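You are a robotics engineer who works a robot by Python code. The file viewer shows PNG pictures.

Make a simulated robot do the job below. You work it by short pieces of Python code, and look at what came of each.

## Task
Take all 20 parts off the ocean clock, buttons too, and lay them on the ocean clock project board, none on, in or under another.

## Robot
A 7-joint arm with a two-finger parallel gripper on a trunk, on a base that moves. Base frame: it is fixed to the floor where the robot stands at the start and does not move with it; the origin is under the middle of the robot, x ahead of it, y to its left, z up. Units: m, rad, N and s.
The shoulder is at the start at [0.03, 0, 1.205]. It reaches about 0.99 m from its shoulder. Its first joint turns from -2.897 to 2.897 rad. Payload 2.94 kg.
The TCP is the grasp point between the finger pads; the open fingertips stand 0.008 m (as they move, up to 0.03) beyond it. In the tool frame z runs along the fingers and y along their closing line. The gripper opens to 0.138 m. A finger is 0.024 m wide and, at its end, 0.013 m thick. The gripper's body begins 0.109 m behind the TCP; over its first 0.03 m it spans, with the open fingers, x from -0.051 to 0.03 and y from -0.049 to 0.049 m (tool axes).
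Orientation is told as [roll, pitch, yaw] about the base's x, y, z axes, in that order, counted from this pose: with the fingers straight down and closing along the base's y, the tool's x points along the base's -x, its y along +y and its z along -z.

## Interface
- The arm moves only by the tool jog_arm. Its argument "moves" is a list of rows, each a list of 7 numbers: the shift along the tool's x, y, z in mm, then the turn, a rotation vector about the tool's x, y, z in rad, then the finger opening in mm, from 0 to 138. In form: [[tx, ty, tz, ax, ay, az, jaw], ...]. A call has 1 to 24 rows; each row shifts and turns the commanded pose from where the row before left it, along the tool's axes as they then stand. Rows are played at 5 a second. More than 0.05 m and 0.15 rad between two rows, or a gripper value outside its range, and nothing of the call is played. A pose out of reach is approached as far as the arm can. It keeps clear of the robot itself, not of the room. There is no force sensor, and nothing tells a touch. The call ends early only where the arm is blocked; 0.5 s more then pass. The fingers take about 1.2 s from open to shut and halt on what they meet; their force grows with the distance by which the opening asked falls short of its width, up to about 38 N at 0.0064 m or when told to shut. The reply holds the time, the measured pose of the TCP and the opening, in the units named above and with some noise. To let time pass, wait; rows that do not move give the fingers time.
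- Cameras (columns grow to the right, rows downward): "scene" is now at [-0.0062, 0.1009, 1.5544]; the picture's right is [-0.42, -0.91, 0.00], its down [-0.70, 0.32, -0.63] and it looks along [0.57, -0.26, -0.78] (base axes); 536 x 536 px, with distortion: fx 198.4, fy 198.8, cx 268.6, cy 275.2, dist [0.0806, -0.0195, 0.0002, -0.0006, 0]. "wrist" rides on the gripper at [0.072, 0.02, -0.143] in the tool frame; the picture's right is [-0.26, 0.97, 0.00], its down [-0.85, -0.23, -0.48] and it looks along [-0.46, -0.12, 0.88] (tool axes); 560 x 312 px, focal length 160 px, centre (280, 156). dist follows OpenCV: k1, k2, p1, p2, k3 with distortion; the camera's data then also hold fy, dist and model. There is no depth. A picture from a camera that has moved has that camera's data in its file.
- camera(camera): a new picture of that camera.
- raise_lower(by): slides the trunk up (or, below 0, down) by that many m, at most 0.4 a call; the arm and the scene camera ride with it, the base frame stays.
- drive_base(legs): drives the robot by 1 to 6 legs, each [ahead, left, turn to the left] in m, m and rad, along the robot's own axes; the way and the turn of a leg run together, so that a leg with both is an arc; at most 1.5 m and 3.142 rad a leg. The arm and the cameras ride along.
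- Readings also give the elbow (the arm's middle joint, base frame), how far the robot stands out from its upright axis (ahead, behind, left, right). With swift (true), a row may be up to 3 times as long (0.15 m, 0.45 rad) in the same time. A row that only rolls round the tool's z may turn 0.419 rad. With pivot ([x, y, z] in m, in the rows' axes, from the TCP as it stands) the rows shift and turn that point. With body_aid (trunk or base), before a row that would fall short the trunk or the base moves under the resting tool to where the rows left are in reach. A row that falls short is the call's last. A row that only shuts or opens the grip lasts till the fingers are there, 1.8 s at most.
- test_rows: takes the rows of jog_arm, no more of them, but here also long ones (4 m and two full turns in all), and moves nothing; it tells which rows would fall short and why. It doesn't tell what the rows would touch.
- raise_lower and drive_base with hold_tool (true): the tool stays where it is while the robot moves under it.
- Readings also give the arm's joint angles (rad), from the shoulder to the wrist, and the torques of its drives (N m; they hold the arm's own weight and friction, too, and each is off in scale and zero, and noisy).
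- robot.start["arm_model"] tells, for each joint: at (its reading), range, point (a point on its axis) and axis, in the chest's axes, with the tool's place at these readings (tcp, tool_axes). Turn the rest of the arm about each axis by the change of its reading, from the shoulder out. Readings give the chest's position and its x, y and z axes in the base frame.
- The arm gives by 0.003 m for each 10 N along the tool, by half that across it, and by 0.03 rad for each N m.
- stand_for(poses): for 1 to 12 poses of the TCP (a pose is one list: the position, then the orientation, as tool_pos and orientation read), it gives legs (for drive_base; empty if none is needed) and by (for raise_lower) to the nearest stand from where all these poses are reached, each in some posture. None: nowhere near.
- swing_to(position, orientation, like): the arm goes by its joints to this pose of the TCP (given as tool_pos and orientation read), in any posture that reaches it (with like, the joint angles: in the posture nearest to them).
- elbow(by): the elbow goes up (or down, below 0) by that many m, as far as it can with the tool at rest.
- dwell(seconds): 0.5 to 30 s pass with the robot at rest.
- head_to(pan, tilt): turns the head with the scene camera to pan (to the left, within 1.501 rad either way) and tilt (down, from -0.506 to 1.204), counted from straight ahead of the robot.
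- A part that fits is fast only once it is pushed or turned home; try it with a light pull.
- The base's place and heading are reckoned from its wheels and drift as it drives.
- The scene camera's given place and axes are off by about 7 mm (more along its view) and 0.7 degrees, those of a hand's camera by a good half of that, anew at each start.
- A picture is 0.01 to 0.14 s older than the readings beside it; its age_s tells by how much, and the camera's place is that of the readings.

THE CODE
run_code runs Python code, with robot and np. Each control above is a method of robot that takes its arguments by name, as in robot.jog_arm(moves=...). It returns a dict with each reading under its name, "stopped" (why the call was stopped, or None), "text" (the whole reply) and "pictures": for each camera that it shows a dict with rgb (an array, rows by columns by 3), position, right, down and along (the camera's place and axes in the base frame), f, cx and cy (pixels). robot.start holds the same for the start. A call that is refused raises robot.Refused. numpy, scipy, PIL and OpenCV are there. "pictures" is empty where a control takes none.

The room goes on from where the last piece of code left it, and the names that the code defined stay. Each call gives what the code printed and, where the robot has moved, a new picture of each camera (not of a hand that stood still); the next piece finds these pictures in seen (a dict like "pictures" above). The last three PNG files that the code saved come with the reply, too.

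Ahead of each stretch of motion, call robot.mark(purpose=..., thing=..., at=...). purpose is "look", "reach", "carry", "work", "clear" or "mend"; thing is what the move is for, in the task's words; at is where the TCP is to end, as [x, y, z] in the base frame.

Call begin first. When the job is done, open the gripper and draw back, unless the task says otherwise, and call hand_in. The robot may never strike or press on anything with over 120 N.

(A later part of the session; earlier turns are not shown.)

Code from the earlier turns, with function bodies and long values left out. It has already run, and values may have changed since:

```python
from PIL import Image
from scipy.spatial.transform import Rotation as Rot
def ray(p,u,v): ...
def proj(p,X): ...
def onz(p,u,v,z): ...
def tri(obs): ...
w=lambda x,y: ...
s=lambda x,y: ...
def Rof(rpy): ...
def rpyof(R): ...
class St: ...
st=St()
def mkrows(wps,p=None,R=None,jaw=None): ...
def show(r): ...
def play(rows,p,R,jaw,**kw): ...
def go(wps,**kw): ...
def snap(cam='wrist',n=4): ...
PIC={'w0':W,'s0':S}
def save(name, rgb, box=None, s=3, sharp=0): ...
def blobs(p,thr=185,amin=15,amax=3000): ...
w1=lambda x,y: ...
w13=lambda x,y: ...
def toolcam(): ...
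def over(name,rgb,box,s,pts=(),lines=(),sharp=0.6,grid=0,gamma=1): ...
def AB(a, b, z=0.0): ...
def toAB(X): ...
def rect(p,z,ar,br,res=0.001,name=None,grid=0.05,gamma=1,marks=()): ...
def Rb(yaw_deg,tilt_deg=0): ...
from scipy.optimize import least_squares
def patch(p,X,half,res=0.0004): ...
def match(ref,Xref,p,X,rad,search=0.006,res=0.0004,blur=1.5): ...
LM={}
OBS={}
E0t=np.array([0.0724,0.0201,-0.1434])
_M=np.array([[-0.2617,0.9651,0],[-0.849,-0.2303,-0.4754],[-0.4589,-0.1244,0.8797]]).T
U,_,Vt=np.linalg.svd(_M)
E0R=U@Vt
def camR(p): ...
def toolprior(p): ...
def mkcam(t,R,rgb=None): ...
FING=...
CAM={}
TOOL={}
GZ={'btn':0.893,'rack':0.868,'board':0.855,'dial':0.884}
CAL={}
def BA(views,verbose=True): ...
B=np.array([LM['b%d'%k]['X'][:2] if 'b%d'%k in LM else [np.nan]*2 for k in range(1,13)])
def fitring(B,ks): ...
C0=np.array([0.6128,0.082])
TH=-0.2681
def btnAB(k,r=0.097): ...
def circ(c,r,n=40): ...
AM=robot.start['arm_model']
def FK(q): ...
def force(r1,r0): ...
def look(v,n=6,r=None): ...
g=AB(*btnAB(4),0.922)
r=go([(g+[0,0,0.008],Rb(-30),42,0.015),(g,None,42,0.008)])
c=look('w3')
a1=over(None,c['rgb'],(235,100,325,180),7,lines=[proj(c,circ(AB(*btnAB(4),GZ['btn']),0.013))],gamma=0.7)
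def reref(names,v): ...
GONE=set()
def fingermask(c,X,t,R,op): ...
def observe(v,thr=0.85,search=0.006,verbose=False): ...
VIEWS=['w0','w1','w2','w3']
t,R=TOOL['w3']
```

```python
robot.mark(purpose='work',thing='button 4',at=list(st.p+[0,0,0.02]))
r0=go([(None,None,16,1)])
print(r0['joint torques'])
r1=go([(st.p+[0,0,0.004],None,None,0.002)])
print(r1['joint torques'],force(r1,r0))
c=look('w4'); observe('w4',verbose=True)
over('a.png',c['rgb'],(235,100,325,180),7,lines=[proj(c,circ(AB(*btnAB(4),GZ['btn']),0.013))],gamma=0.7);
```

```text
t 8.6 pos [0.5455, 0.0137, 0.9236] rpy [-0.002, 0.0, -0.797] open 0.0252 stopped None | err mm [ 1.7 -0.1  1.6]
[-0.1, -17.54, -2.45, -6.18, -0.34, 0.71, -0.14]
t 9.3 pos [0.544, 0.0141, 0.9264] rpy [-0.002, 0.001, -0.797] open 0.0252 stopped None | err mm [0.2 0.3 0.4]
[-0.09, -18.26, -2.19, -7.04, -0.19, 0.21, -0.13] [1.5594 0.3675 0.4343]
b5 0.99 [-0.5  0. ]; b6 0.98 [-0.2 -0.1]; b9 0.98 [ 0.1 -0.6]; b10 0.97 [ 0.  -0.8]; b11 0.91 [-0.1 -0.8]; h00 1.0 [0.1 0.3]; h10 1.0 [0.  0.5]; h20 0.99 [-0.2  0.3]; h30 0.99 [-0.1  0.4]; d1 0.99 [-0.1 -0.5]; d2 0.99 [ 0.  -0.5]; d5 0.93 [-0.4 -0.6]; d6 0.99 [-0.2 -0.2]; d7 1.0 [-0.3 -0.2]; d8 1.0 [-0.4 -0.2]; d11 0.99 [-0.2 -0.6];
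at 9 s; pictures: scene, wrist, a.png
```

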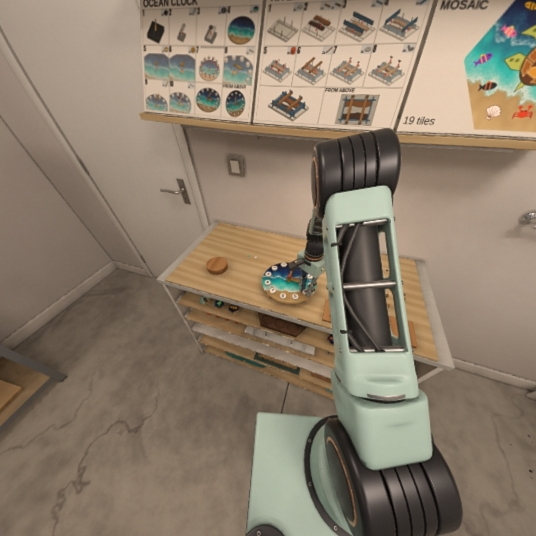

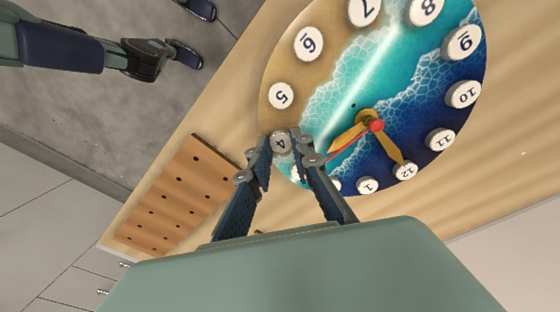

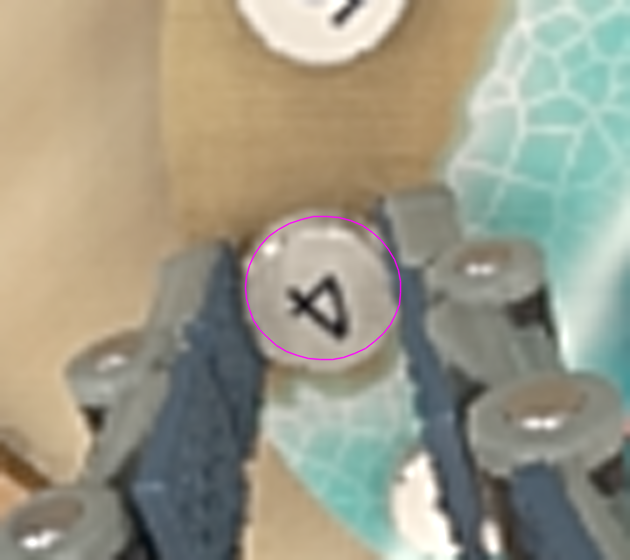

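```python
TIP=np.array([0,0,0.030]); ZB=0.859; ZD=0.8892
def tipnow(): return st.p+st.R@TIP
class Path:
    def __init__(s): s.P=[(tipnow(),st.R.copy(),st.jaw)]
    @property
    def end(s): return s.P[-1]
    def line(s,q=None,R=None,jaw=None,step=0.02,d=None):
        p0,Ra,j=s.end; q=(p0+np.array(d) if d is not None else p0) if q is None else np.array(q,float); R=Ra if R is None else R; jaw=j if jaw is None else jaw
        rv=Rot.from_matrix(Ra.T@R).as_rotvec(); n=max(1,int(np.ceil(np.linalg.norm(q-p0)/step-1e-6)),int(np.ceil(np.linalg.norm(rv)/0.14)))
        for i in range(1,n+1): s.P.append((p0+(q-p0)*i/n,Ra@Rot.from_rotvec(rv*i/n).as_matrix(),jaw))
        return s
    def grip(s,jaw): return s.line(jaw=jaw)
    def arc(s,q,R=None,jaw=None,c0=(0,0,0.05),c1=(0,0,0.05),step=0.042,rs=(0.0,1.0),jaw_at=0.0,wmax=0.14):
        p0,Ra,j=s.end; q=np.array(q,float); R=Ra if R is None else R; jaw=j if jaw is None else jaw
        t=np.linspace(0,1,400)[:,None]; Bz=(1-t)**3*p0+3*t*(1-t)**2*(p0+np.array(c0))+3*t*t*(1-t)*(q+np.array(c1))+t**3*q
        L=np.r_[0,np.cumsum(np.linalg.norm(np.diff(Bz,axis=0),axis=1))]; rv=Rot.from_matrix(Ra.T@R).as_rotvec()
        for n in range(2,80):
            u=np.arange(n+1)/n; e=u-0.45*np.sin(2*np.pi*u)/(2*np.pi); w=np.clip((u-rs[0])/(rs[1]-rs[0]),0,1); w=w-0.25*np.sin(2*np.pi*w)/(2*np.pi)
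            if np.diff(e).max()*L[-1]<=step and np.diff(w).max()*np.linalg.norm(rv)<=wmax: break
        for i in range(1,n+1):
            s.P.append((np.array([np.interp(e[i]*L[-1],L,Bz[:,k]) for k in range(3)]),Ra@Rot.from_rotvec(rv*w[i]).as_matrix(),jaw if u[i]>=jaw_at else j))
        return s
    def rows(s):
        out=[]
        for (p0,Ra,_),(p1,R1,j) in zip(s.P[:-1],s.P[1:]):
            out.append([float(x) for x in (*(Ra.T@((p1-R1@TIP)-(p0-Ra@TIP))*1000),*Rot.from_matrix(Ra.T@R1).as_rotvec(),j)])
        return out
    def tcp(s): return [float(x) for x in s.end[0]-s.end[1]@TIP]
    def test(s): 
        rows=s.rows(); return robot.test_rows(moves=rows[:24])['text']+(' (first 24 of %d)'%len(rows) if len(rows)>24 else '')
    def run(s,**kw):
        p,R,j=s.end; return play(s.rows(),p-R@TIP,R,j,**kw)
# obstacles: name -> (a0,b0,a1,b1,radius,top)
OB={'dial':(0,0,0,0,0.12,ZD),'hub':(0,0,0,0,0.008,0.924),'second':(0,0,0,-0.083,0.003,0.919),'minute':(0,0,0.08,0,0.007,0.913),'hour':(0,0,0,-0.055,0.008,0.908),'ped':(-0.012,0.355,-0.012,0.355,0.05,0.89),
    'rack':(-0.085,-0.22,-0.085,-0.44,0.055,0.87),'rests':(0.01,-0.288,0.125,-0.288,0.028,0.872),'pegs':(0.015,-0.425,0.09,-0.425,0.04,0.882)}
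for k in range(1,13): OB['b%d'%k]=(*btnAB(k),*btnAB(k),0.013,0.899)
def toolpts(o,held=()):
    Pn=[]
    for sy in(-1,1):
        for x in(-0.012,0,0.012):
            for y in(0,0.0065,0.013): Pn.append([x,sy*(o/2+y),0.030])
        for x in(-0.015,0.015):
            Pn+= [[x,sy*(o/2+0.022),0.0],[x,sy*(o/2+0.012),0.008],[x,sy*(o/2+0.028),-0.035]]
    Pn+=[[0.072+dx,0.02+dy,-0.143+0.02] for dx in(-0.02,0.025) for dy in(-0.025,0.025)]
    return np.array(Pn+list(held))
def clearance(path,held=(),skip=(),start=0,stop=None,op=None):
    best=(9,None,None); Pl=path.P[start:stop]
    for i,((p0,Ra,j0),(p1,R1,j1)) in enumerate(zip(Pl[:-1],Pl[1:])):
        for u in(0.25,0.5,0.75,1):
            R=Ra@Rot.from_rotvec(u*Rot.from_matrix(Ra.T@R1).as_rotvec()).as_matrix(); t=p0+(p1-p0)*u-R@TIP
            X=t+toolpts(j1/1000 if op is None else op,held)@R.T; ab=toAB(X)
            for n,(a0,b0,a1,b1,rr,top) in OB.items():
                if n in skip: continue
                A=np.array([a0,b0]); D=np.array([a1,b1])-A; w=np.clip((ab-A)@D/max(D@D,1e-12),0,1)
                dh=np.linalg.norm(ab-A-w[:,None]*D,axis=1)-rr; dv=X[:,2]-top
                d=np.where((dh>0)&(dv>0),np.hypot(dh,dv),np.maximum(dh,dv)).min()
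                if d<best[0]: best=(round(float(d),4),n,i+start+1)
    return best
BTN_HELD=[[0.013*np.cos(t),0.013*np.sin(t),0.034] for t in np.arange(8)*np.pi/4]+[[0,0,0.044]]
def place_pose(a,b,tilt=30,h=0.0085,below=0.0038):
    yaw=np.degrees(np.arctan2(b+0.234,a+0.539))*0.5
    R=Rb(yaw,tilt); return AB(a,b,ZB+h)-R@np.array([0,0,below]),R
GONE.add('b4'); OB.pop('b4')
q,R=place_pose(0.245,-0.30)
p=Path().line(d=[0,0,0.014],step=0.007).arc(q+[0,0,0.014],R,c0=(0,0,0.075),c1=(0,0,0.09),rs=(0.15,0.95)).line(q+[0,0,0.002],step=0.006)
print(p.test(),len(p.rows()),clearance(p,BTN_HELD,start=2,op=0.026))
```

```text
every row is in reach 18 (0.0106, 'dial', 3)
at 9 s; pictures: scene, wrist
```

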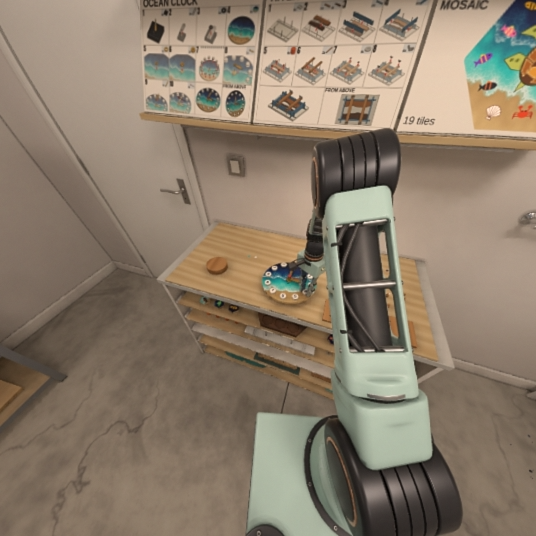

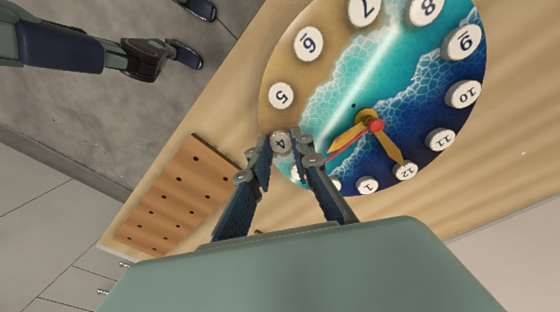

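```python
p=Path().line(d=[0,0,0.014],step=0.007).arc(q+[0,0,0.016],R,c0=(0,0,0.075),c1=(0,0,0.09),rs=(0.15,0.95)).line(q+[0,0,0.007],step=0.009)
robot.mark(purpose='carry',thing='button 4',at=list(q-R@TIP))
r=p.run(); print(r['joint angles'],r['joint torques'])
c=look('w5')
save('a.png',c['rgb'],(130,20,430,270),4,0.5)
a1=rect(c,ZB,(0.1,0.4),(-0.55,-0.1),0.0008); a2=rect(CAM['w1'],ZB,(0.1,0.4),(-0.55,-0.1),0.0008)
Image.fromarray(np.hstack([a1,a2])).save('b.png')
```

```text
t 13.1 pos [0.7547, -0.2667, 0.9043] rpy [-0.001, -0.527, -0.31] open 0.0252 stopped None | err mm [1.2 0.3 0.5]
[0.342, 1.122, -0.04, 1.117, 0.155, 0.377, -0.169] [-0.14, -24.39, -1.02, -9.01, -0.13, -0.66, -0.04]
at 13 s; pictures: scene, wrist, a.png, b.png
```

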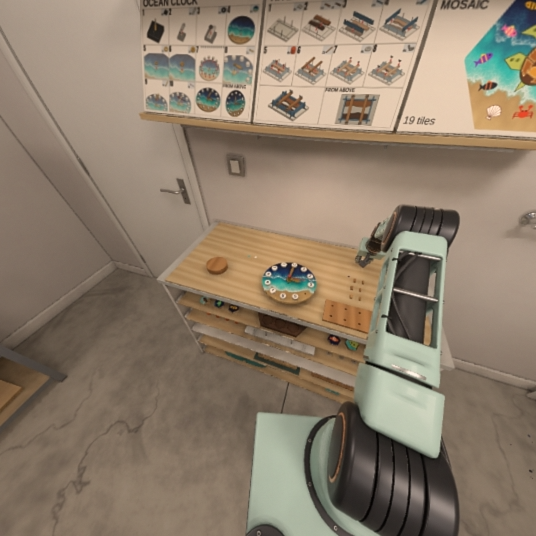

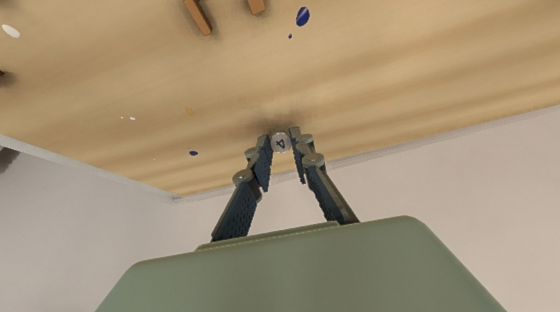

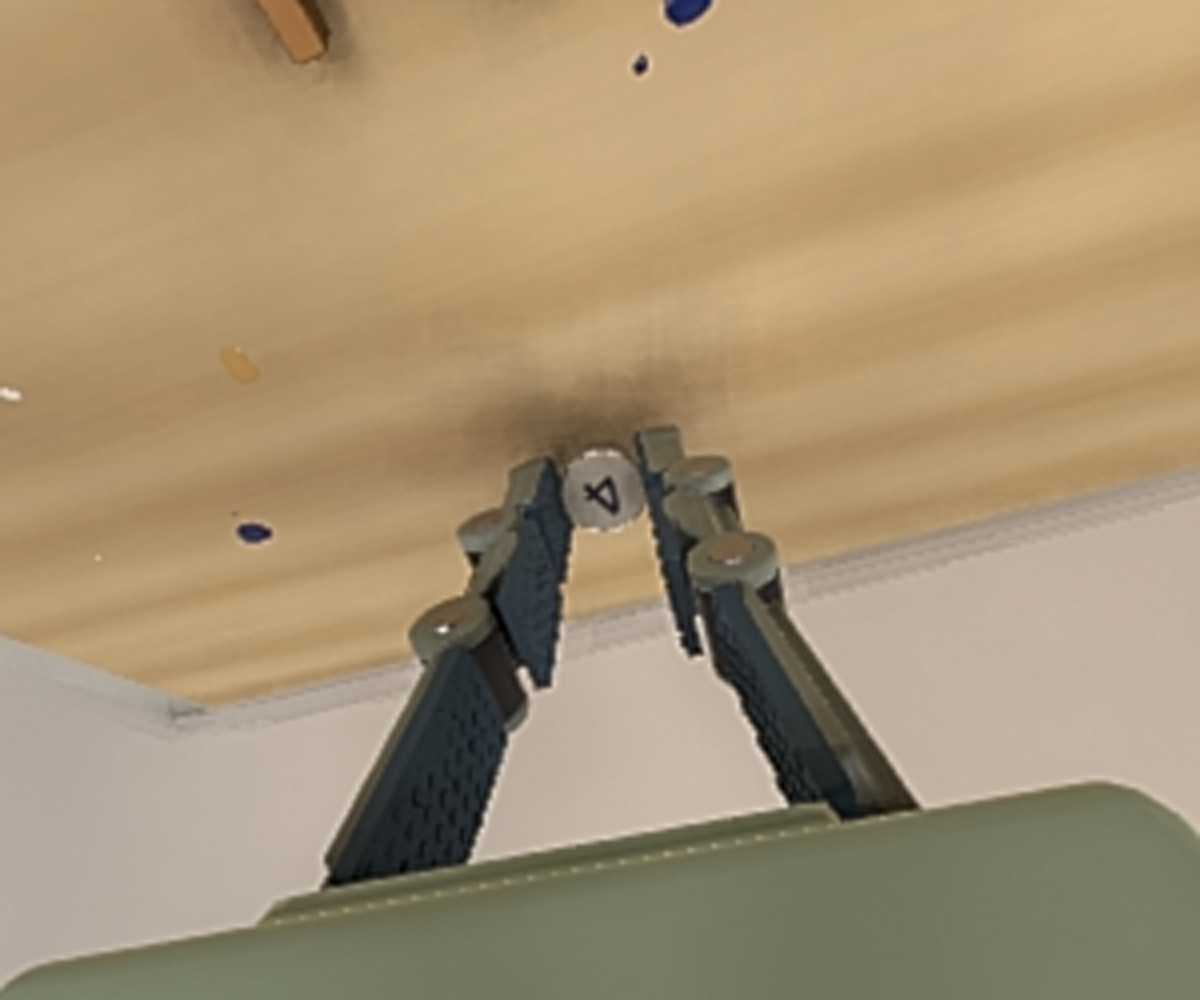

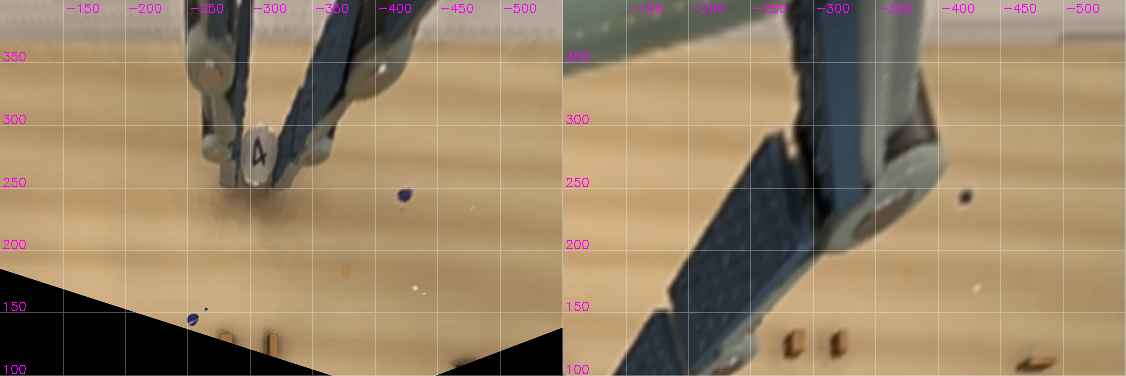

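```python
def addlm(n,v,a,b,grp='board',rad=0.01):
    X=AB(a,b,GZ[grp]); LM[n]=dict(X=X.copy(),Xref=X.copy(),ref=v,refcam=CAM[v],rad=rad,grp=grp)
addlm('navy','w1',0.243,-0.422,rad=0.012); addlm('wh2','w1',0.169,-0.431,rad=0.012); addlm('wh3','w1',0.094,-0.424,rad=0.007); addlm('wh4','w1',0.238,0.143,rad=0.012)
def obs_add(v,names,thr=0.75):
    keep=dict(OBS.get(v,{})); o=observe(v,thr=thr); OBS[v]={**keep,**{n:o[n] for n in names if n in o}}
for v in ['w0','w1','w2','w3','w4']: obs_add(v,['navy','wh2','wh3','wh4'])
observe('w5',thr=0.7,verbose=True); print()
VIEWS=['w0','w1','w2','w3','w4','w5']; BA(VIEWS)
print(TOOL['w5'][0]-st.p)
```

```text
navy 0.95 [ 1.  -1.9]; wh2 0.81 [-0.  -1.1]; 
dE [-0.001  -0.     -0.0013  0.0073 -0.0019  0.0063] sd [0.0005 0.0003 0.0009 0.0017 0.0018 0.0016]
gz {'board': np.float64(0.8597), 'btn': np.float64(0.8992), 'dial': np.float64(0.8895), 'rack': np.float64(0.8693)} sd [0.0016 0.0012 0.0013 0.0012]
tip z {0.0419: np.float64(0.0297), 0.1378: np.float64(0.0079)} [0.0011 0.0007] 0.011817245631290623 0.00038801379583853384
w0 [-0.0001 -0.     -0.     -0.0009  0.0008 -0.0006] med px 0.06 28
w1 [ 0.0003 -0.0001 -0.0001 -0.0009 -0.0012  0.0008] med px 0.05 38
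w2 [ 0.     -0.0001  0.0004 -0.0002 -0.0011 -0.0002] med px 0.05 31
w3 [-0.0004  0.     -0.0004  0.0009 -0.0006 -0.0013] med px 0.08 18
w4 [0.0002 0.0001 0.0003 0.0003 0.0012 0.0012] med px 0.12 17
w5 [-0.      0.0001 -0.0002  0.0004  0.     -0.0001] med px 0.03 2
finger res [[-0.0, -0.1], [-0.2, -0.0], [-0.0, 0.1], [-0.2, -0.1], [0.4, -0.1], [0.2, 0.3], [-0.0, -0.2]]
[ 0.0006 -0.0003  0.0004]
at 13 s; pictures: none, as the robot has not moved
```

```python
ZB=0.8595; ZD=0.8895
q,R=place_pose(0.245,-0.30)
r0=st.last
r1=Path().line(q,step=0.004).run(); print(force(r1,r0),r1['joint torques'])
c1=look('w6')
robot.mark(purpose='clear',thing='button 4',at=list(st.p))
r2=Path().grip(42).run(); print(force(r2,r1))
c2=look('w7')
Image.fromarray(np.hstack([over(None,c['rgb'],(245,110,315,175),9,gamma=0.7) for c in (c1,c2)])).save('a.png')
```

```text
t 13.8 pos [0.7537, -0.2681, 0.8988] rpy [-0.001, -0.527, -0.31] open 0.0252 stopped None | err mm [ 0.2 -1.1  1.5]
[ 2.3825 -0.5061 -2.0832] [-0.18, -23.49, -0.51, -9.26, -0.13, -0.77, -0.1]
t 14.4 pos [0.7537, -0.2681, 0.8988] rpy [-0.001, -0.527, -0.31] open 0.0422 stopped None | err mm [ 0.2 -1.1  1.5]
[-0.9658  0.296   0.6762]
at 14 s; pictures: scene, wrist, a.png
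```

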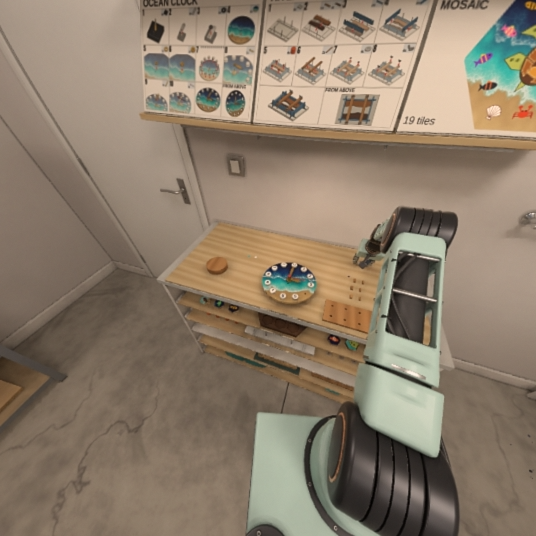

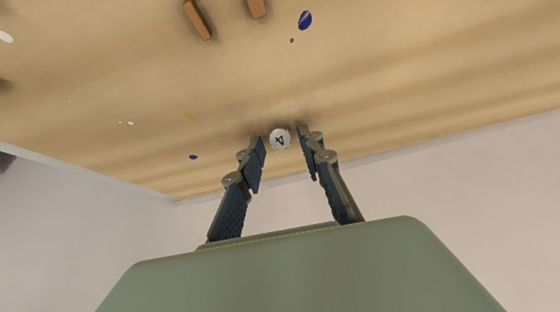

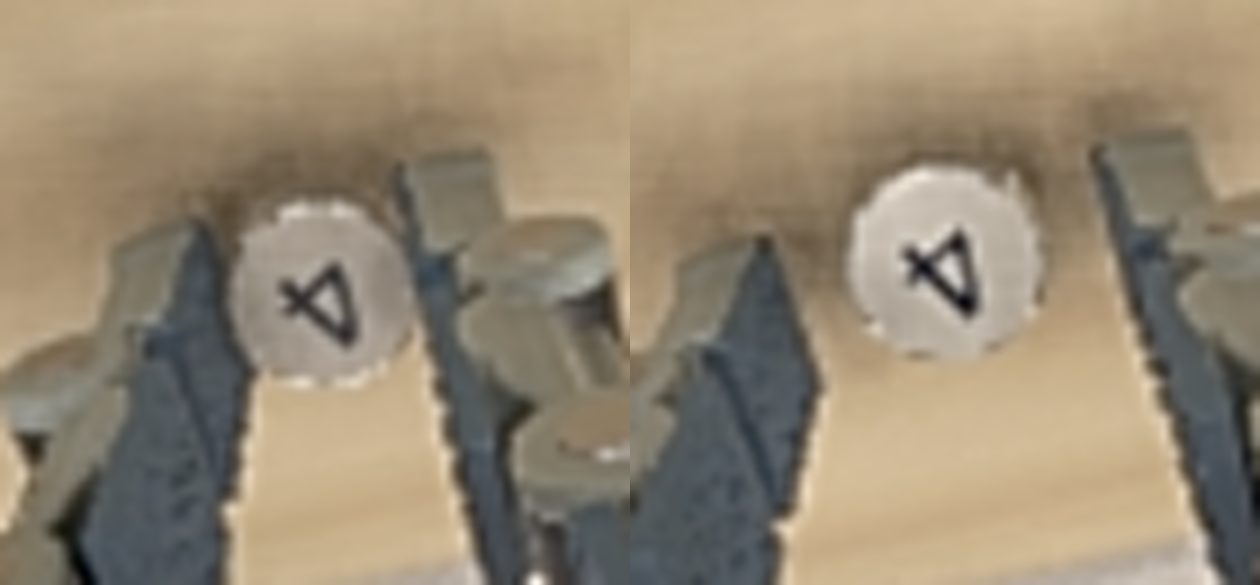

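```python
PLACED={'b4':(0.245,-0.30)}
OB['p4']=(0.243,-0.30,0.243,-0.30,0.016,ZB+0.024)
ZGRIP=ZD+0.0022
def best_yaw(k,want=5,need=0.006,op=40):
    out=[]
    for y in sorted(range(-60,91,5),key=lambda y:abs(y-want)):
        p=Path(); p.P=[(AB(*btnAB(k),0.94),Rb(y),op)]; p.line(AB(*btnAB(k),ZGRIP),step=0.008)
        c=clearance(p,skip=('dial','b%d'%k))
        if c[0]>=need: return y,c
        out.append((c[0],y,c))
    return max(out)[1:]
def reach_path(g,R,op,back=0.022,h=0.022):
    p=Path(); z=st.R[:,2]
    p.arc(g+[0,0,h],R,op,c0=-z*0.075+np.array([0,0,0.02]),c1=(0,0,0.06),rs=(0.1,0.92),jaw_at=0.2).line(g+[0,0,0.006],step=0.016).line(g,step=0.006)
    return p
def carry_path(a,b):
    q,R=place_pose(a,b,tilt=31,h=0.0078)
    return Path().line(d=[0,0,0.005],step=0.005).line(d=[0,0,0.012],step=0.012).arc(q+[0,0,0.014],R,c0=(0,0,0.08),c1=(0,0,0.08),rs=(0.15,0.95)).line(q+[0,0,0.004],step=0.01).line(q,step=0.004)
def do_button(k,a,b,yaw=None):
    n='b%d'%k
    if yaw is None: yaw,c=best_yaw(k); print(n,'yaw',yaw,c)
    g=AB(*btnAB(k),ZGRIP); p=reach_path(g,Rb(yaw),40)
    last=[x for x in OB if x[0]=='p' and x[1].isdigit()][-1]
    c=clearance(p,skip=(n,'dial',last)); c2=clearance(p,stop=-2,start=1); t=p.test(); print('reach',len(p.rows()),c,c2,t)
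    assert c[0]>0.003 and t.startswith('every row')
    robot.mark(purpose='reach',thing='button %d'%k,at=p.tcp())
    r=p.grip(16).run(); assert not r['stopped'] and 0.0235<r['opening']<0.027
    GONE.add(n); OB.pop(n); look('g%d'%k); observe('g%d'%k)
    p=carry_path(a,b); c=clearance(p,BTN_HELD,start=2,op=0.026); t=p.test(); print('carry',len(p.rows()),c,t)
    assert c[0]>0.005 and t.startswith('every row')
    robot.mark(purpose='carry',thing='button %d'%k,at=p.tcp())
    r=p.run(); assert not r['stopped'] and 0.0235<r['opening']<0.027
    robot.mark(purpose='clear',thing='button %d'%k,at=p.tcp())
    r=Path().grip(40).run(); look('r%d'%k,3)
    OB['p%d'%k]=(a-0.002,b,a-0.002,b,0.016,ZB+0.024); PLACED[n]=(a,b)
do_button(5,0.245,-0.235)
save('a.png',PIC['g5']['rgb'],(200,0,500,230),4.5,0.5)
```

```text
b5 yaw -25 (0.008, 'b6', 7)
reach 18 (0.008, 'b6', 18) (0.0061, 'p4', 2) every row is in reach
t 19.1 pos [0.518, 0.0583, 0.9241] rpy [-0.002, -0.001, -0.699] open 0.0251 stopped None | err mm [-0.9  0.8  2.4]
carry 19 (0.0092, 'dial', 3) every row is in reach
t 23.3 pos [0.7716, -0.2059, 0.895] rpy [0.0, -0.541, -0.272] open 0.0251 stopped None | err mm [ 1.6 -1.  -1.3]
t 24.1 pos [0.7715, -0.2059, 0.8952] rpy [0.0, -0.541, -0.272] open 0.0397 stopped None | err mm [ 1.5 -1.  -1.1]
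at 24 s; pictures: scene, wrist, a.png
```

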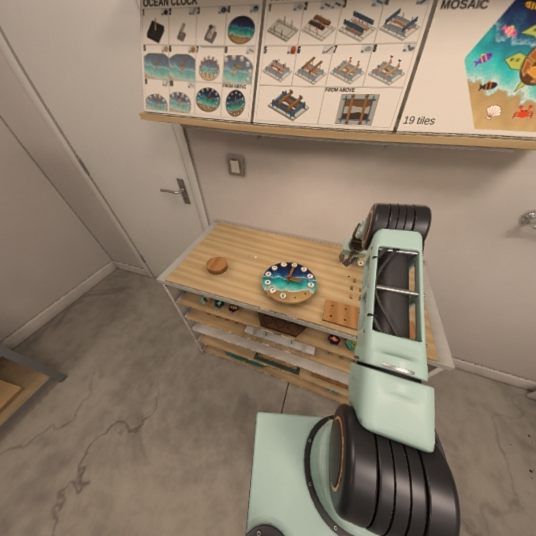

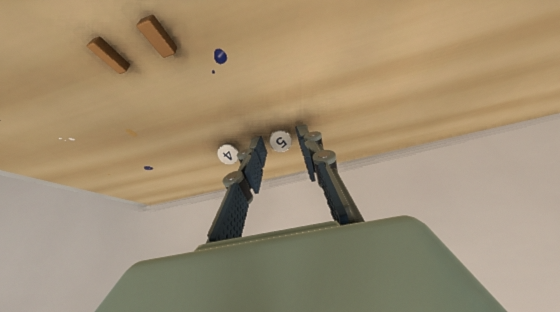

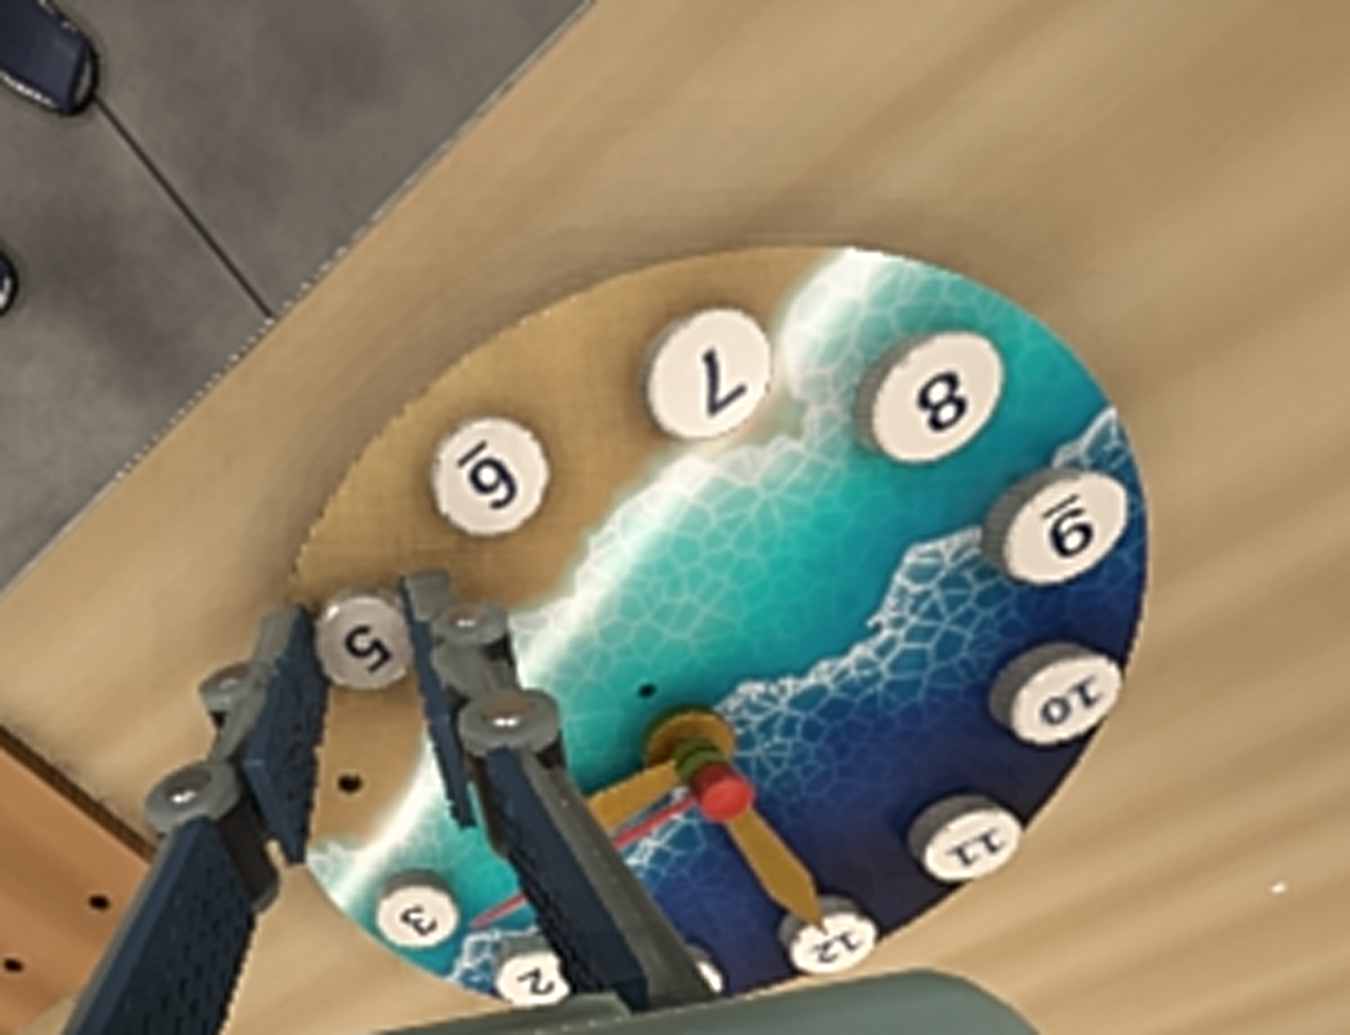

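```python
VIEWS+=['g5']; BA(VIEWS); print(TOOL['g5'][0])
def hubview(v,circles=(),s=14,half=24,zc=0.905,gamma=0.7,c0=(0,0)):
    c=CAM[v]; u=proj(c,AB(*c0,zc))[0].round().astype(int)
    u[0]=np.clip(u[0],half,560-half); u[1]=np.clip(u[1],half,312-half)
    return over(None,c['rgb'],(u[0]-half,u[1]-half,u[0]+half,u[1]+half),s,lines=[proj(c,circ(AB(*c0,z),r)) for r,z in circles],gamma=gamma)
cs=[(0.014,0.8915),(0.007,0.928)]
Image.fromarray(np.vstack([np.hstack([hubview(v,s=12) for v in('w2','w3','g5')]),np.hstack([hubview(v,cs,s=12) for v in('w2','w3','g5')])])).save('a.png')
```

```text
dE [-0.0011  0.     -0.0013  0.0076 -0.0016  0.0061] sd [0.0005 0.0003 0.0009 0.0016 0.0017 0.0015]
gz {'board': np.float64(0.8597), 'btn': np.float64(0.8991), 'dial': np.float64(0.8894), 'rack': np.float64(0.8696)} sd [0.0015 0.0012 0.0012 0.0012]
tip z {0.0419: np.float64(0.0297), 0.1378: np.float64(0.008)} [0.0011 0.0007] 0.011816685550929056 0.0003861032454395685
w0 [-0.0001 -0.     -0.     -0.0009  0.0009 -0.0005] med px 0.05 28
w1 [ 0.0002 -0.0002 -0.0001 -0.0008 -0.0011  0.001 ] med px 0.06 39
w2 [-0.0001 -0.0002  0.0004 -0.0004 -0.0011  0.0001] med px 0.05 31
w3 [-0.0005 -0.0001 -0.0004  0.0005 -0.0006 -0.0011] med px 0.09 18
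w4 [ 0.0001  0.0001  0.0003 -0.0001  0.0012  0.0014] med px 0.13 17
w5 [-0.      0.0001 -0.0002  0.0004  0.     -0.    ] med px 0.03 2
g5 [ 0.0004  0.0003 -0.0001  0.0007  0.0002 -0.0008] med px 0.08 10
finger res [[-0.0, -0.1], [-0.2, -0.0], [-0.0, 0.1], [-0.2, -0.0], [0.4, -0.1], [0.2, 0.3], [-0.0, -0.2]]
[0.5184 0.0581 0.9234]
at 24 s; pictures: a.png
```

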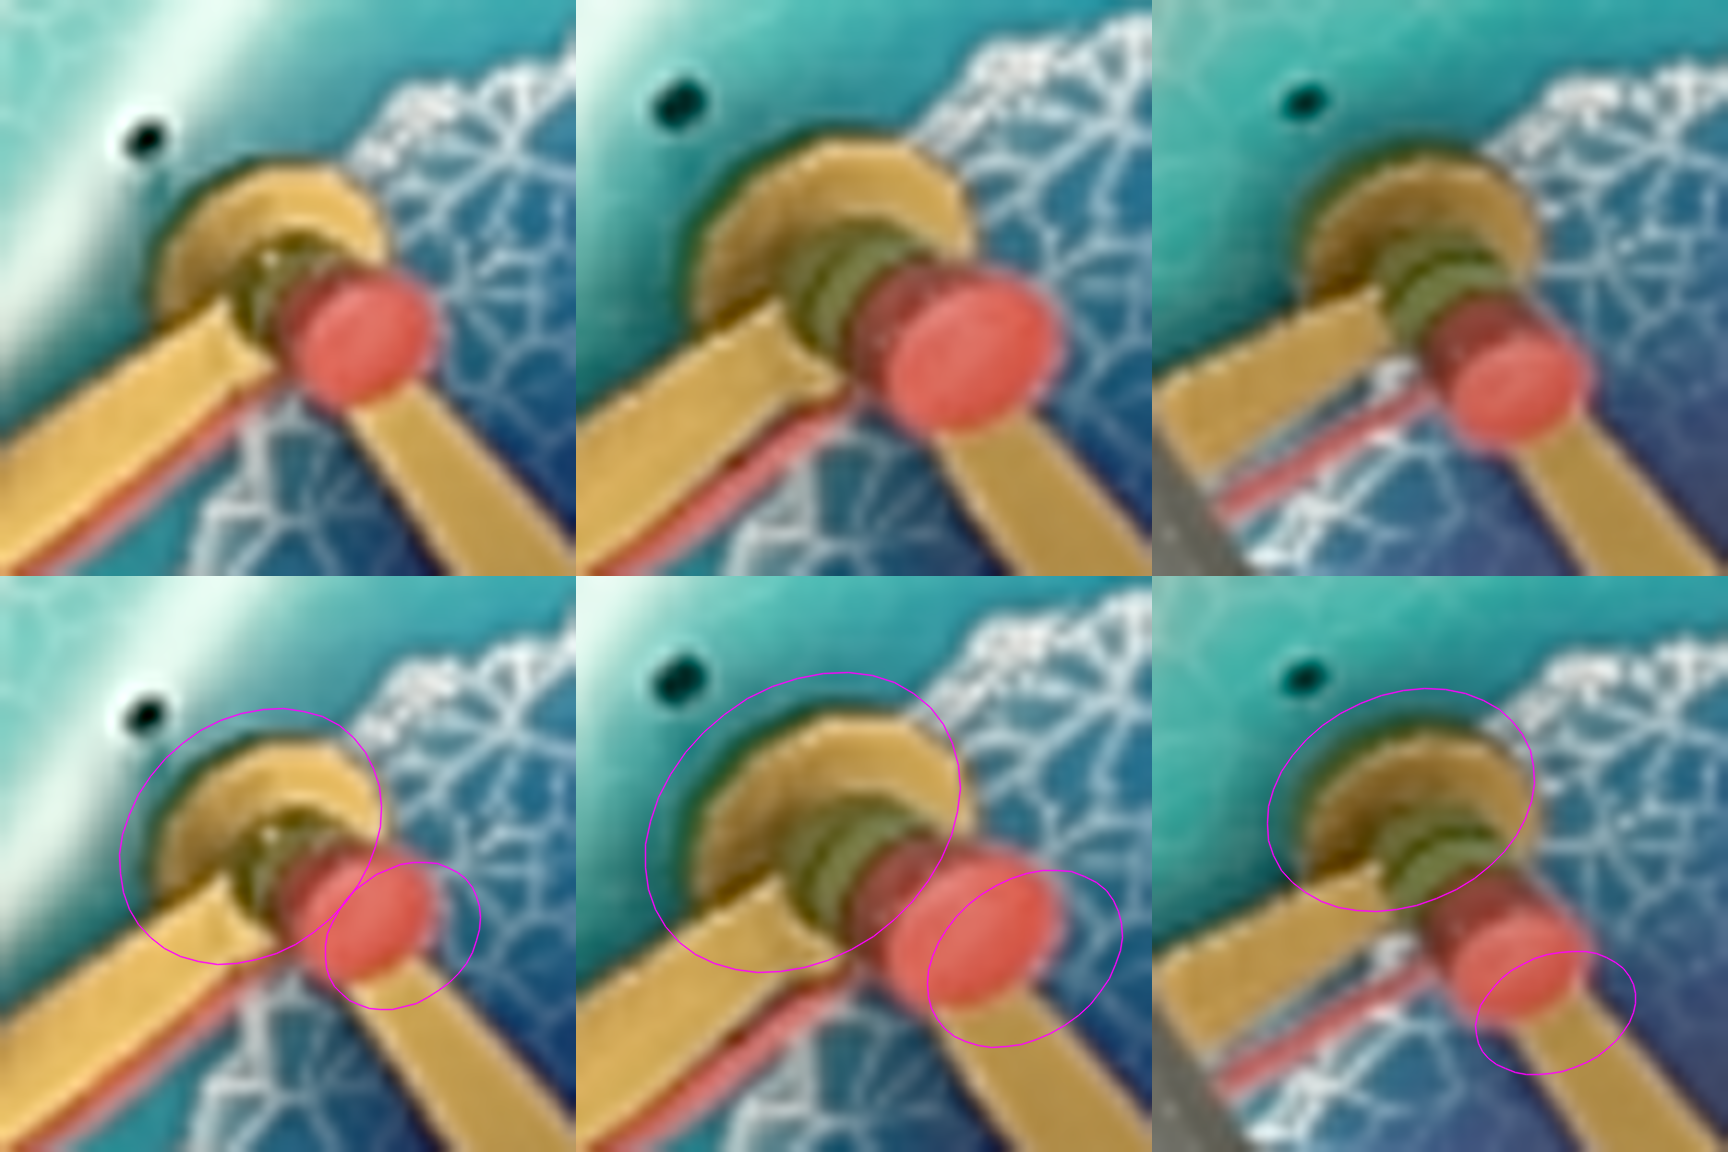

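```python
ZGRIP=ZD+0.0016
do_button(6,0.245,-0.17)
do_button(7,0.245,-0.105)
do_button(8,0.245,-0.04)
Image.fromarray(np.hstack([over(None,PIC['g%d'%k]['rgb'],(200,60,380,260),3) for k in (6,7,8)])).save('a.png')
```

```text
b6 yaw 25 (0.008, 'b7', 7)
reach 18 (0.008, 'b7', 18) (0.0051, 'p5', 2) every row is in reach
t 28.7 pos [0.5193, 0.1074, 0.9214] rpy [0.001, 0.0, 0.169] open 0.0257 stopped None | err mm [ 0.  -0.3  0.3]
carry 19 (0.0086, 'dial', 3) every row is in reach
t 32.9 pos [0.7877, -0.1432, 0.8945] rpy [0.003, -0.543, -0.226] open 0.0257 stopped None | err mm [ 0.6 -0.3 -1.8]
t 33.4 pos [0.7877, -0.1431, 0.8947] rpy [0.003, -0.543, -0.226] open 0.0399 stopped None | err mm [ 0.6 -0.2 -1.6]
b7 yaw 5 (0.0135, 'b8', 7)
reach 17 (0.0135, 'b8', 17) (0.0054, 'p6', 2) every row is in reach
t 38.2 pos [0.5441, 0.1501, 0.9219] rpy [0.001, -0.001, -0.182] open 0.0257 stopped None | err mm [-0.5 -0.9  0.8]
carry 18 (0.0087, 'dial', 3) every row is in reach
t 42.1 pos [0.8042, -0.08, 0.8964] rpy [-0.001, -0.541, -0.184] open 0.0254 stopped None | err mm [0.1 0.9 0.1]
t 42.9 pos [0.804, -0.0801, 0.8966] rpy [-0.001, -0.541, -0.184] open 0.0399 stopped None | err mm [-0.1  0.8  0.3]
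b8 yaw 5 (0.0261, 'b9', 6)
reach 16 (0.0162, 'p6', 1) (0.0053, 'p7', 2) every row is in reach
t 47.1 pos [0.5874, 0.1761, 0.9211] rpy [-0.002, -0.001, -0.184] open 0.0256 stopped None | err mm [-0.9  0.2  0. ]
carry 17 (0.0087, 'dial', 3) every row is in reach
t 50.9 pos [0.821, -0.019, 0.8966] rpy [0.0, -0.542, -0.149] open 0.0256 stopped None | err mm [-0.2 -0.1  0.3]
t 51.5 pos [0.821, -0.0191, 0.8966] rpy [0.0, -0.542, -0.149] open 0.0401 stopped None | err mm [-0.2 -0.2  0.3]
at 52 s; pictures: scene, wrist, a.png
```

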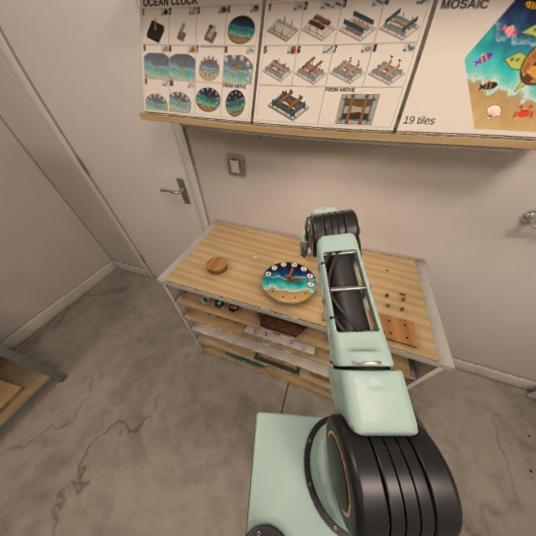

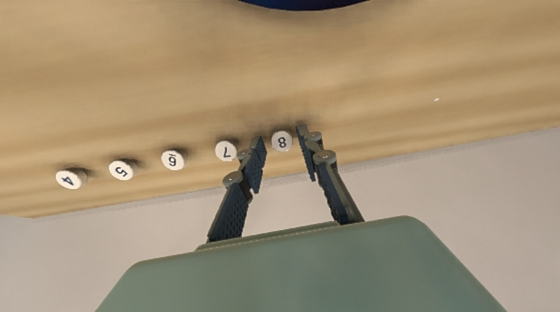

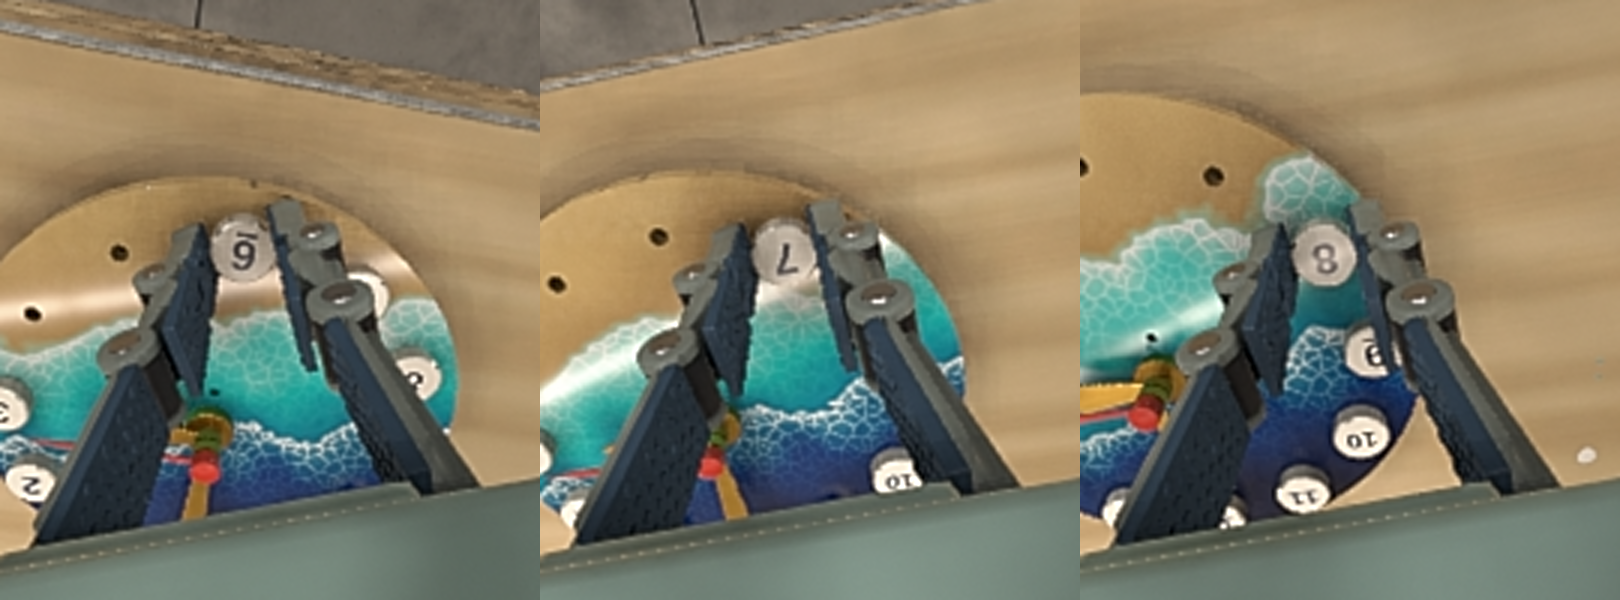

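```python
do_button(9,0.245,0.025)
do_button(10,0.18,0.025)
do_button(11,0.18,-0.04)
Image.fromarray(np.hstack([over(None,PIC['g%d'%k]['rgb'],(130,20,330,220),2.7) for k in (9,10,11)])).save('a.png')
```

```text
b9 yaw 5 (0.0223, 'b10', 7)
reach 13 (0.016, 'p7', 1) (0.0069, 'p8', 2) every row is in reach
t 55.5 pos [0.6369, 0.1767, 0.9223] rpy [-0.001, -0.005, -0.179] open 0.025 stopped None | err mm [-1.6  1.2  1.2]
carry 15 (0.0088, 'dial', 3) every row is in reach
t 58.9 pos [0.8385, 0.0426, 0.8966] rpy [0.0, -0.542, -0.11] open 0.025 stopped None | err mm [ 0.1 -0.5  0.3]
t 59.7 pos [0.8362, 0.0429, 0.897] rpy [0.001, -0.543, -0.107] open 0.04 stopped None | err mm [-2.2 -0.2  0.7]
b10 yaw 5 (0.008, 'b11', 7)
reach 11 (0.008, 'b11', 11) (0.0078, 'p9', 2) every row is in reach
t 63.0 pos [0.6808, 0.1504, 0.9231] rpy [0.001, 0.0, -0.184] open 0.0253 stopped None | err mm [-1.   0.2  2. ]
carry 12 (0.0088, 'dial', 3) every row is in reach
t 65.9 pos [0.7757, 0.0599, 0.8972] rpy [-0.001, -0.541, -0.094] open 0.0253 stopped None | err mm [ 0.  -0.2  0.9]
t 66.4 pos [0.7758, 0.0599, 0.8972] rpy [-0.001, -0.541, -0.094] open 0.0396 stopped None | err mm [ 0.1 -0.2  0.9]
b11 yaw -25 (0.0066, 'minute', 7)
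reach 11 (0.0066, 'minute', 11) (0.0048, 'p10', 2) every row is in reach
t 69.7 pos [0.7055, 0.1062, 0.923] rpy [0.004, 0.002, -0.701] open 0.0253 stopped None | err mm [-1.2 -0.3  1.9]
carry 13 (0.0081, 'dial', 3) every row is in reach
t 72.8 pos [0.7584, -0.0024, 0.8973] rpy [-0.001, -0.535, -0.138] open 0.0253 stopped None | err mm [-0.1 -0.5  1. ]
t 73.3 pos [0.7584, -0.0024, 0.8972] rpy [0.0, -0.543, -0.14] open 0.0398 stopped None | err mm [-0.1 -0.5  0.9]
at 73 s; pictures: scene, wrist, a.png
```

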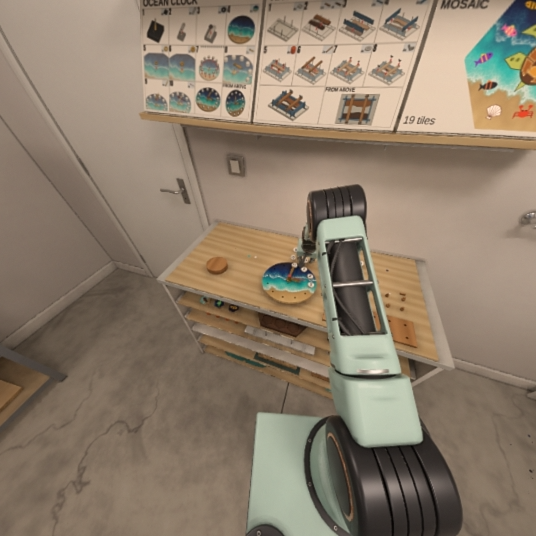

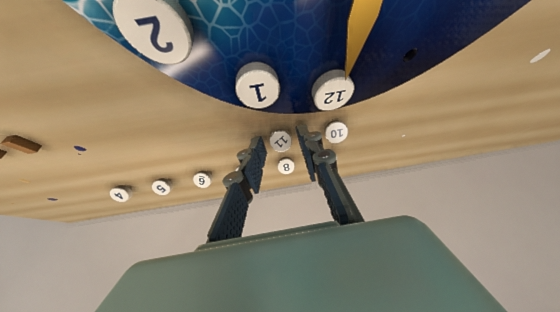

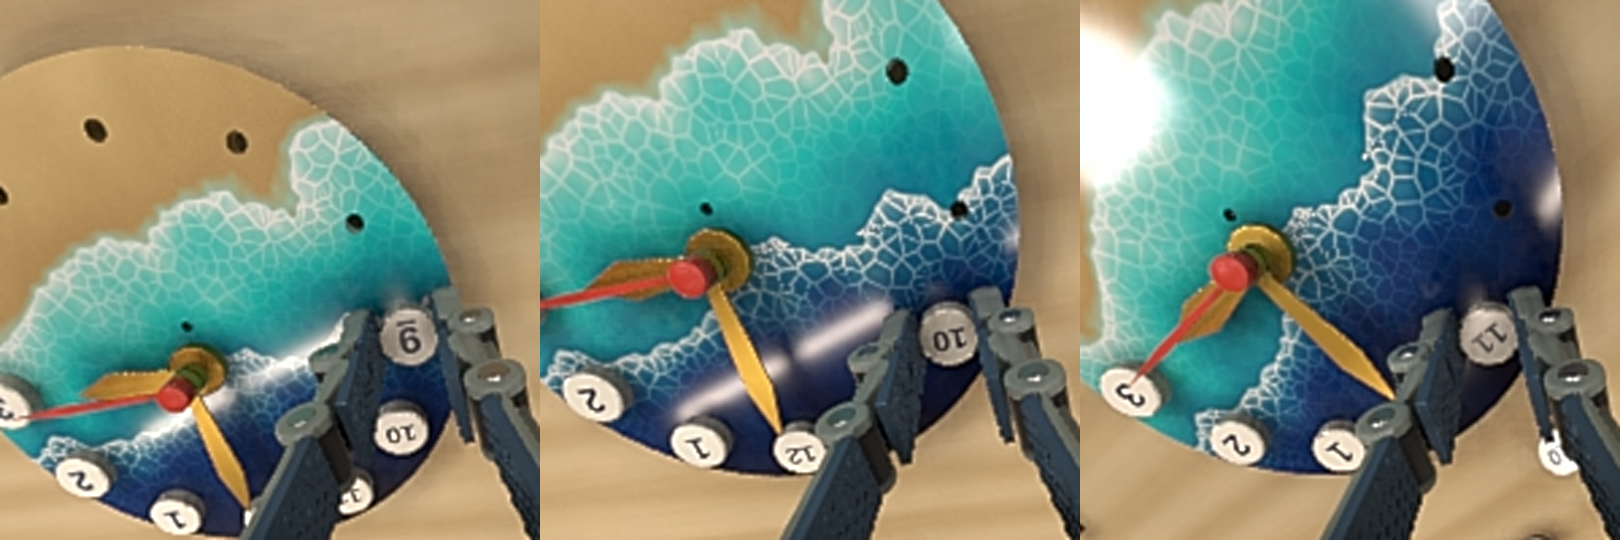

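```python
GONE_bak=set(GONE)
observe('r11',thr=0.8,verbose=True); observe('r10',thr=0.8,verbose=True); print()
VIEWS+=['g6','g7','g8','g9','g10','g11']+[v for v in ('r11','r10') if len(OBS[v])>=2]; BA(VIEWS)
for k in (6,7,8,9,10,11): print(k,(TOOL['g%d'%k][0]-AB(*btnAB(k),ZGRIP+0.03))*1000)
ims=[rect(CAM[v],z,(-0.03,0.11),(-0.11,0.03),0.00028,grid=0.01) for z in (0.905,) for v in ('g5','g6','g8','g9','g10','g11')]
Image.fromarray(np.vstack([np.hstack(ims[:3]),np.hstack(ims[3:])])).save('a.png')
```

```text
b1 0.93 [ 1.8 -1.2]; b12 0.87 [ 2.8 -1.2]; navy 0.97 [ 1.3 -4.3]; wh4 0.97 [ 3.7 -0.2]; b1 0.88 [ 2.2 -2.3]; b12 0.87 [ 2.8 -1.8]; white 0.98 [3.7 0.2]; teal 0.89 [ 3.9 -0.5]; 
dE [-0.0004 -0.0001 -0.0027  0.0054 -0.0034  0.0078] sd [0.0003 0.0002 0.0006 0.0008 0.0011 0.001 ]
gz {'board': np.float64(0.8616), 'btn': np.float64(0.9007), 'dial': np.float64(0.8908), 'rack': np.float64(0.8705)} sd [0.0007 0.0007 0.0007 0.0007]
tip z {0.0419: np.float64(0.0294), 0.1378: np.float64(0.0074)} [0.001  0.0006] 0.01186715334177016 0.0006357014867729259
w0 [-0.0002 -0.      0.0001 -0.001   0.0001 -0.0006] med px 0.07 28
w1 [ 0.0005 -0.0002  0.0003 -0.0009 -0.0016  0.0005] med px 0.08 41
w2 [ 0.     -0.0003  0.0005  0.0009 -0.001  -0.0006] med px 0.07 31
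w3 [-0.0003 -0.0001 -0.0003  0.0014 -0.0005 -0.0018] med px 0.08 18
w4 [0.0003 0.     0.0004 0.0008 0.0013 0.0006] med px 0.16 17
w5 [-0.0001 -0.0001  0.0001 -0.0002  0.0003 -0.0001] med px 0.03 2
g5 [ 0.0007  0.0003 -0.0001  0.0012 -0.     -0.0009] med px 0.11 10
g6 [-0.0002 -0.0001  0.     -0.0001  0.0002  0.0003] med px 0.07 8
g7 [-0.0002  0.0001 -0.     -0.      0.0001  0.0001] med px 0.06 7
g8 [-0.0001  0.0004 -0.0001  0.0007 -0.0011  0.0011] med px 0.08 11
g9 [ 0.0002 -0.0005 -0.0001 -0.0002 -0.0001  0.0002] med px 0.14 10
g10 [-0.     -0.0003 -0.0003 -0.0003 -0.0015 -0.0011] med px 0.14 16
g11 [-0.0001 -0.0004 -0.0001  0.0001  0.0008  0.0008] med px 0.1 21
r11 [-0.0001  0.0005 -0.0001 -0.0014  0.0004 -0.0011] med px 0.12 4
r10 [-0.0003  0.0007 -0.0003  0.0005 -0.0002  0.0006] med px 0.16 4
finger res [[0.1, 0.1], [-0.1, 0.1], [-0.2, 0.0], [-0.3, -0.2], [0.2, -0.0], [0.1, 0.3], [0.0, -0.3]]
6 [-0.6969 -0.4323 -0.2712]
7 [-1.5012 -0.1997  0.0165]
8 [-1.8816  0.1741 -0.0463]
9 [-1.7424  0.1675  0.5836]
10 [-1.652   0.0179  1.2012]
11 [-1.527  -0.2935  1.0542]
at 73 s; pictures: a.png
```

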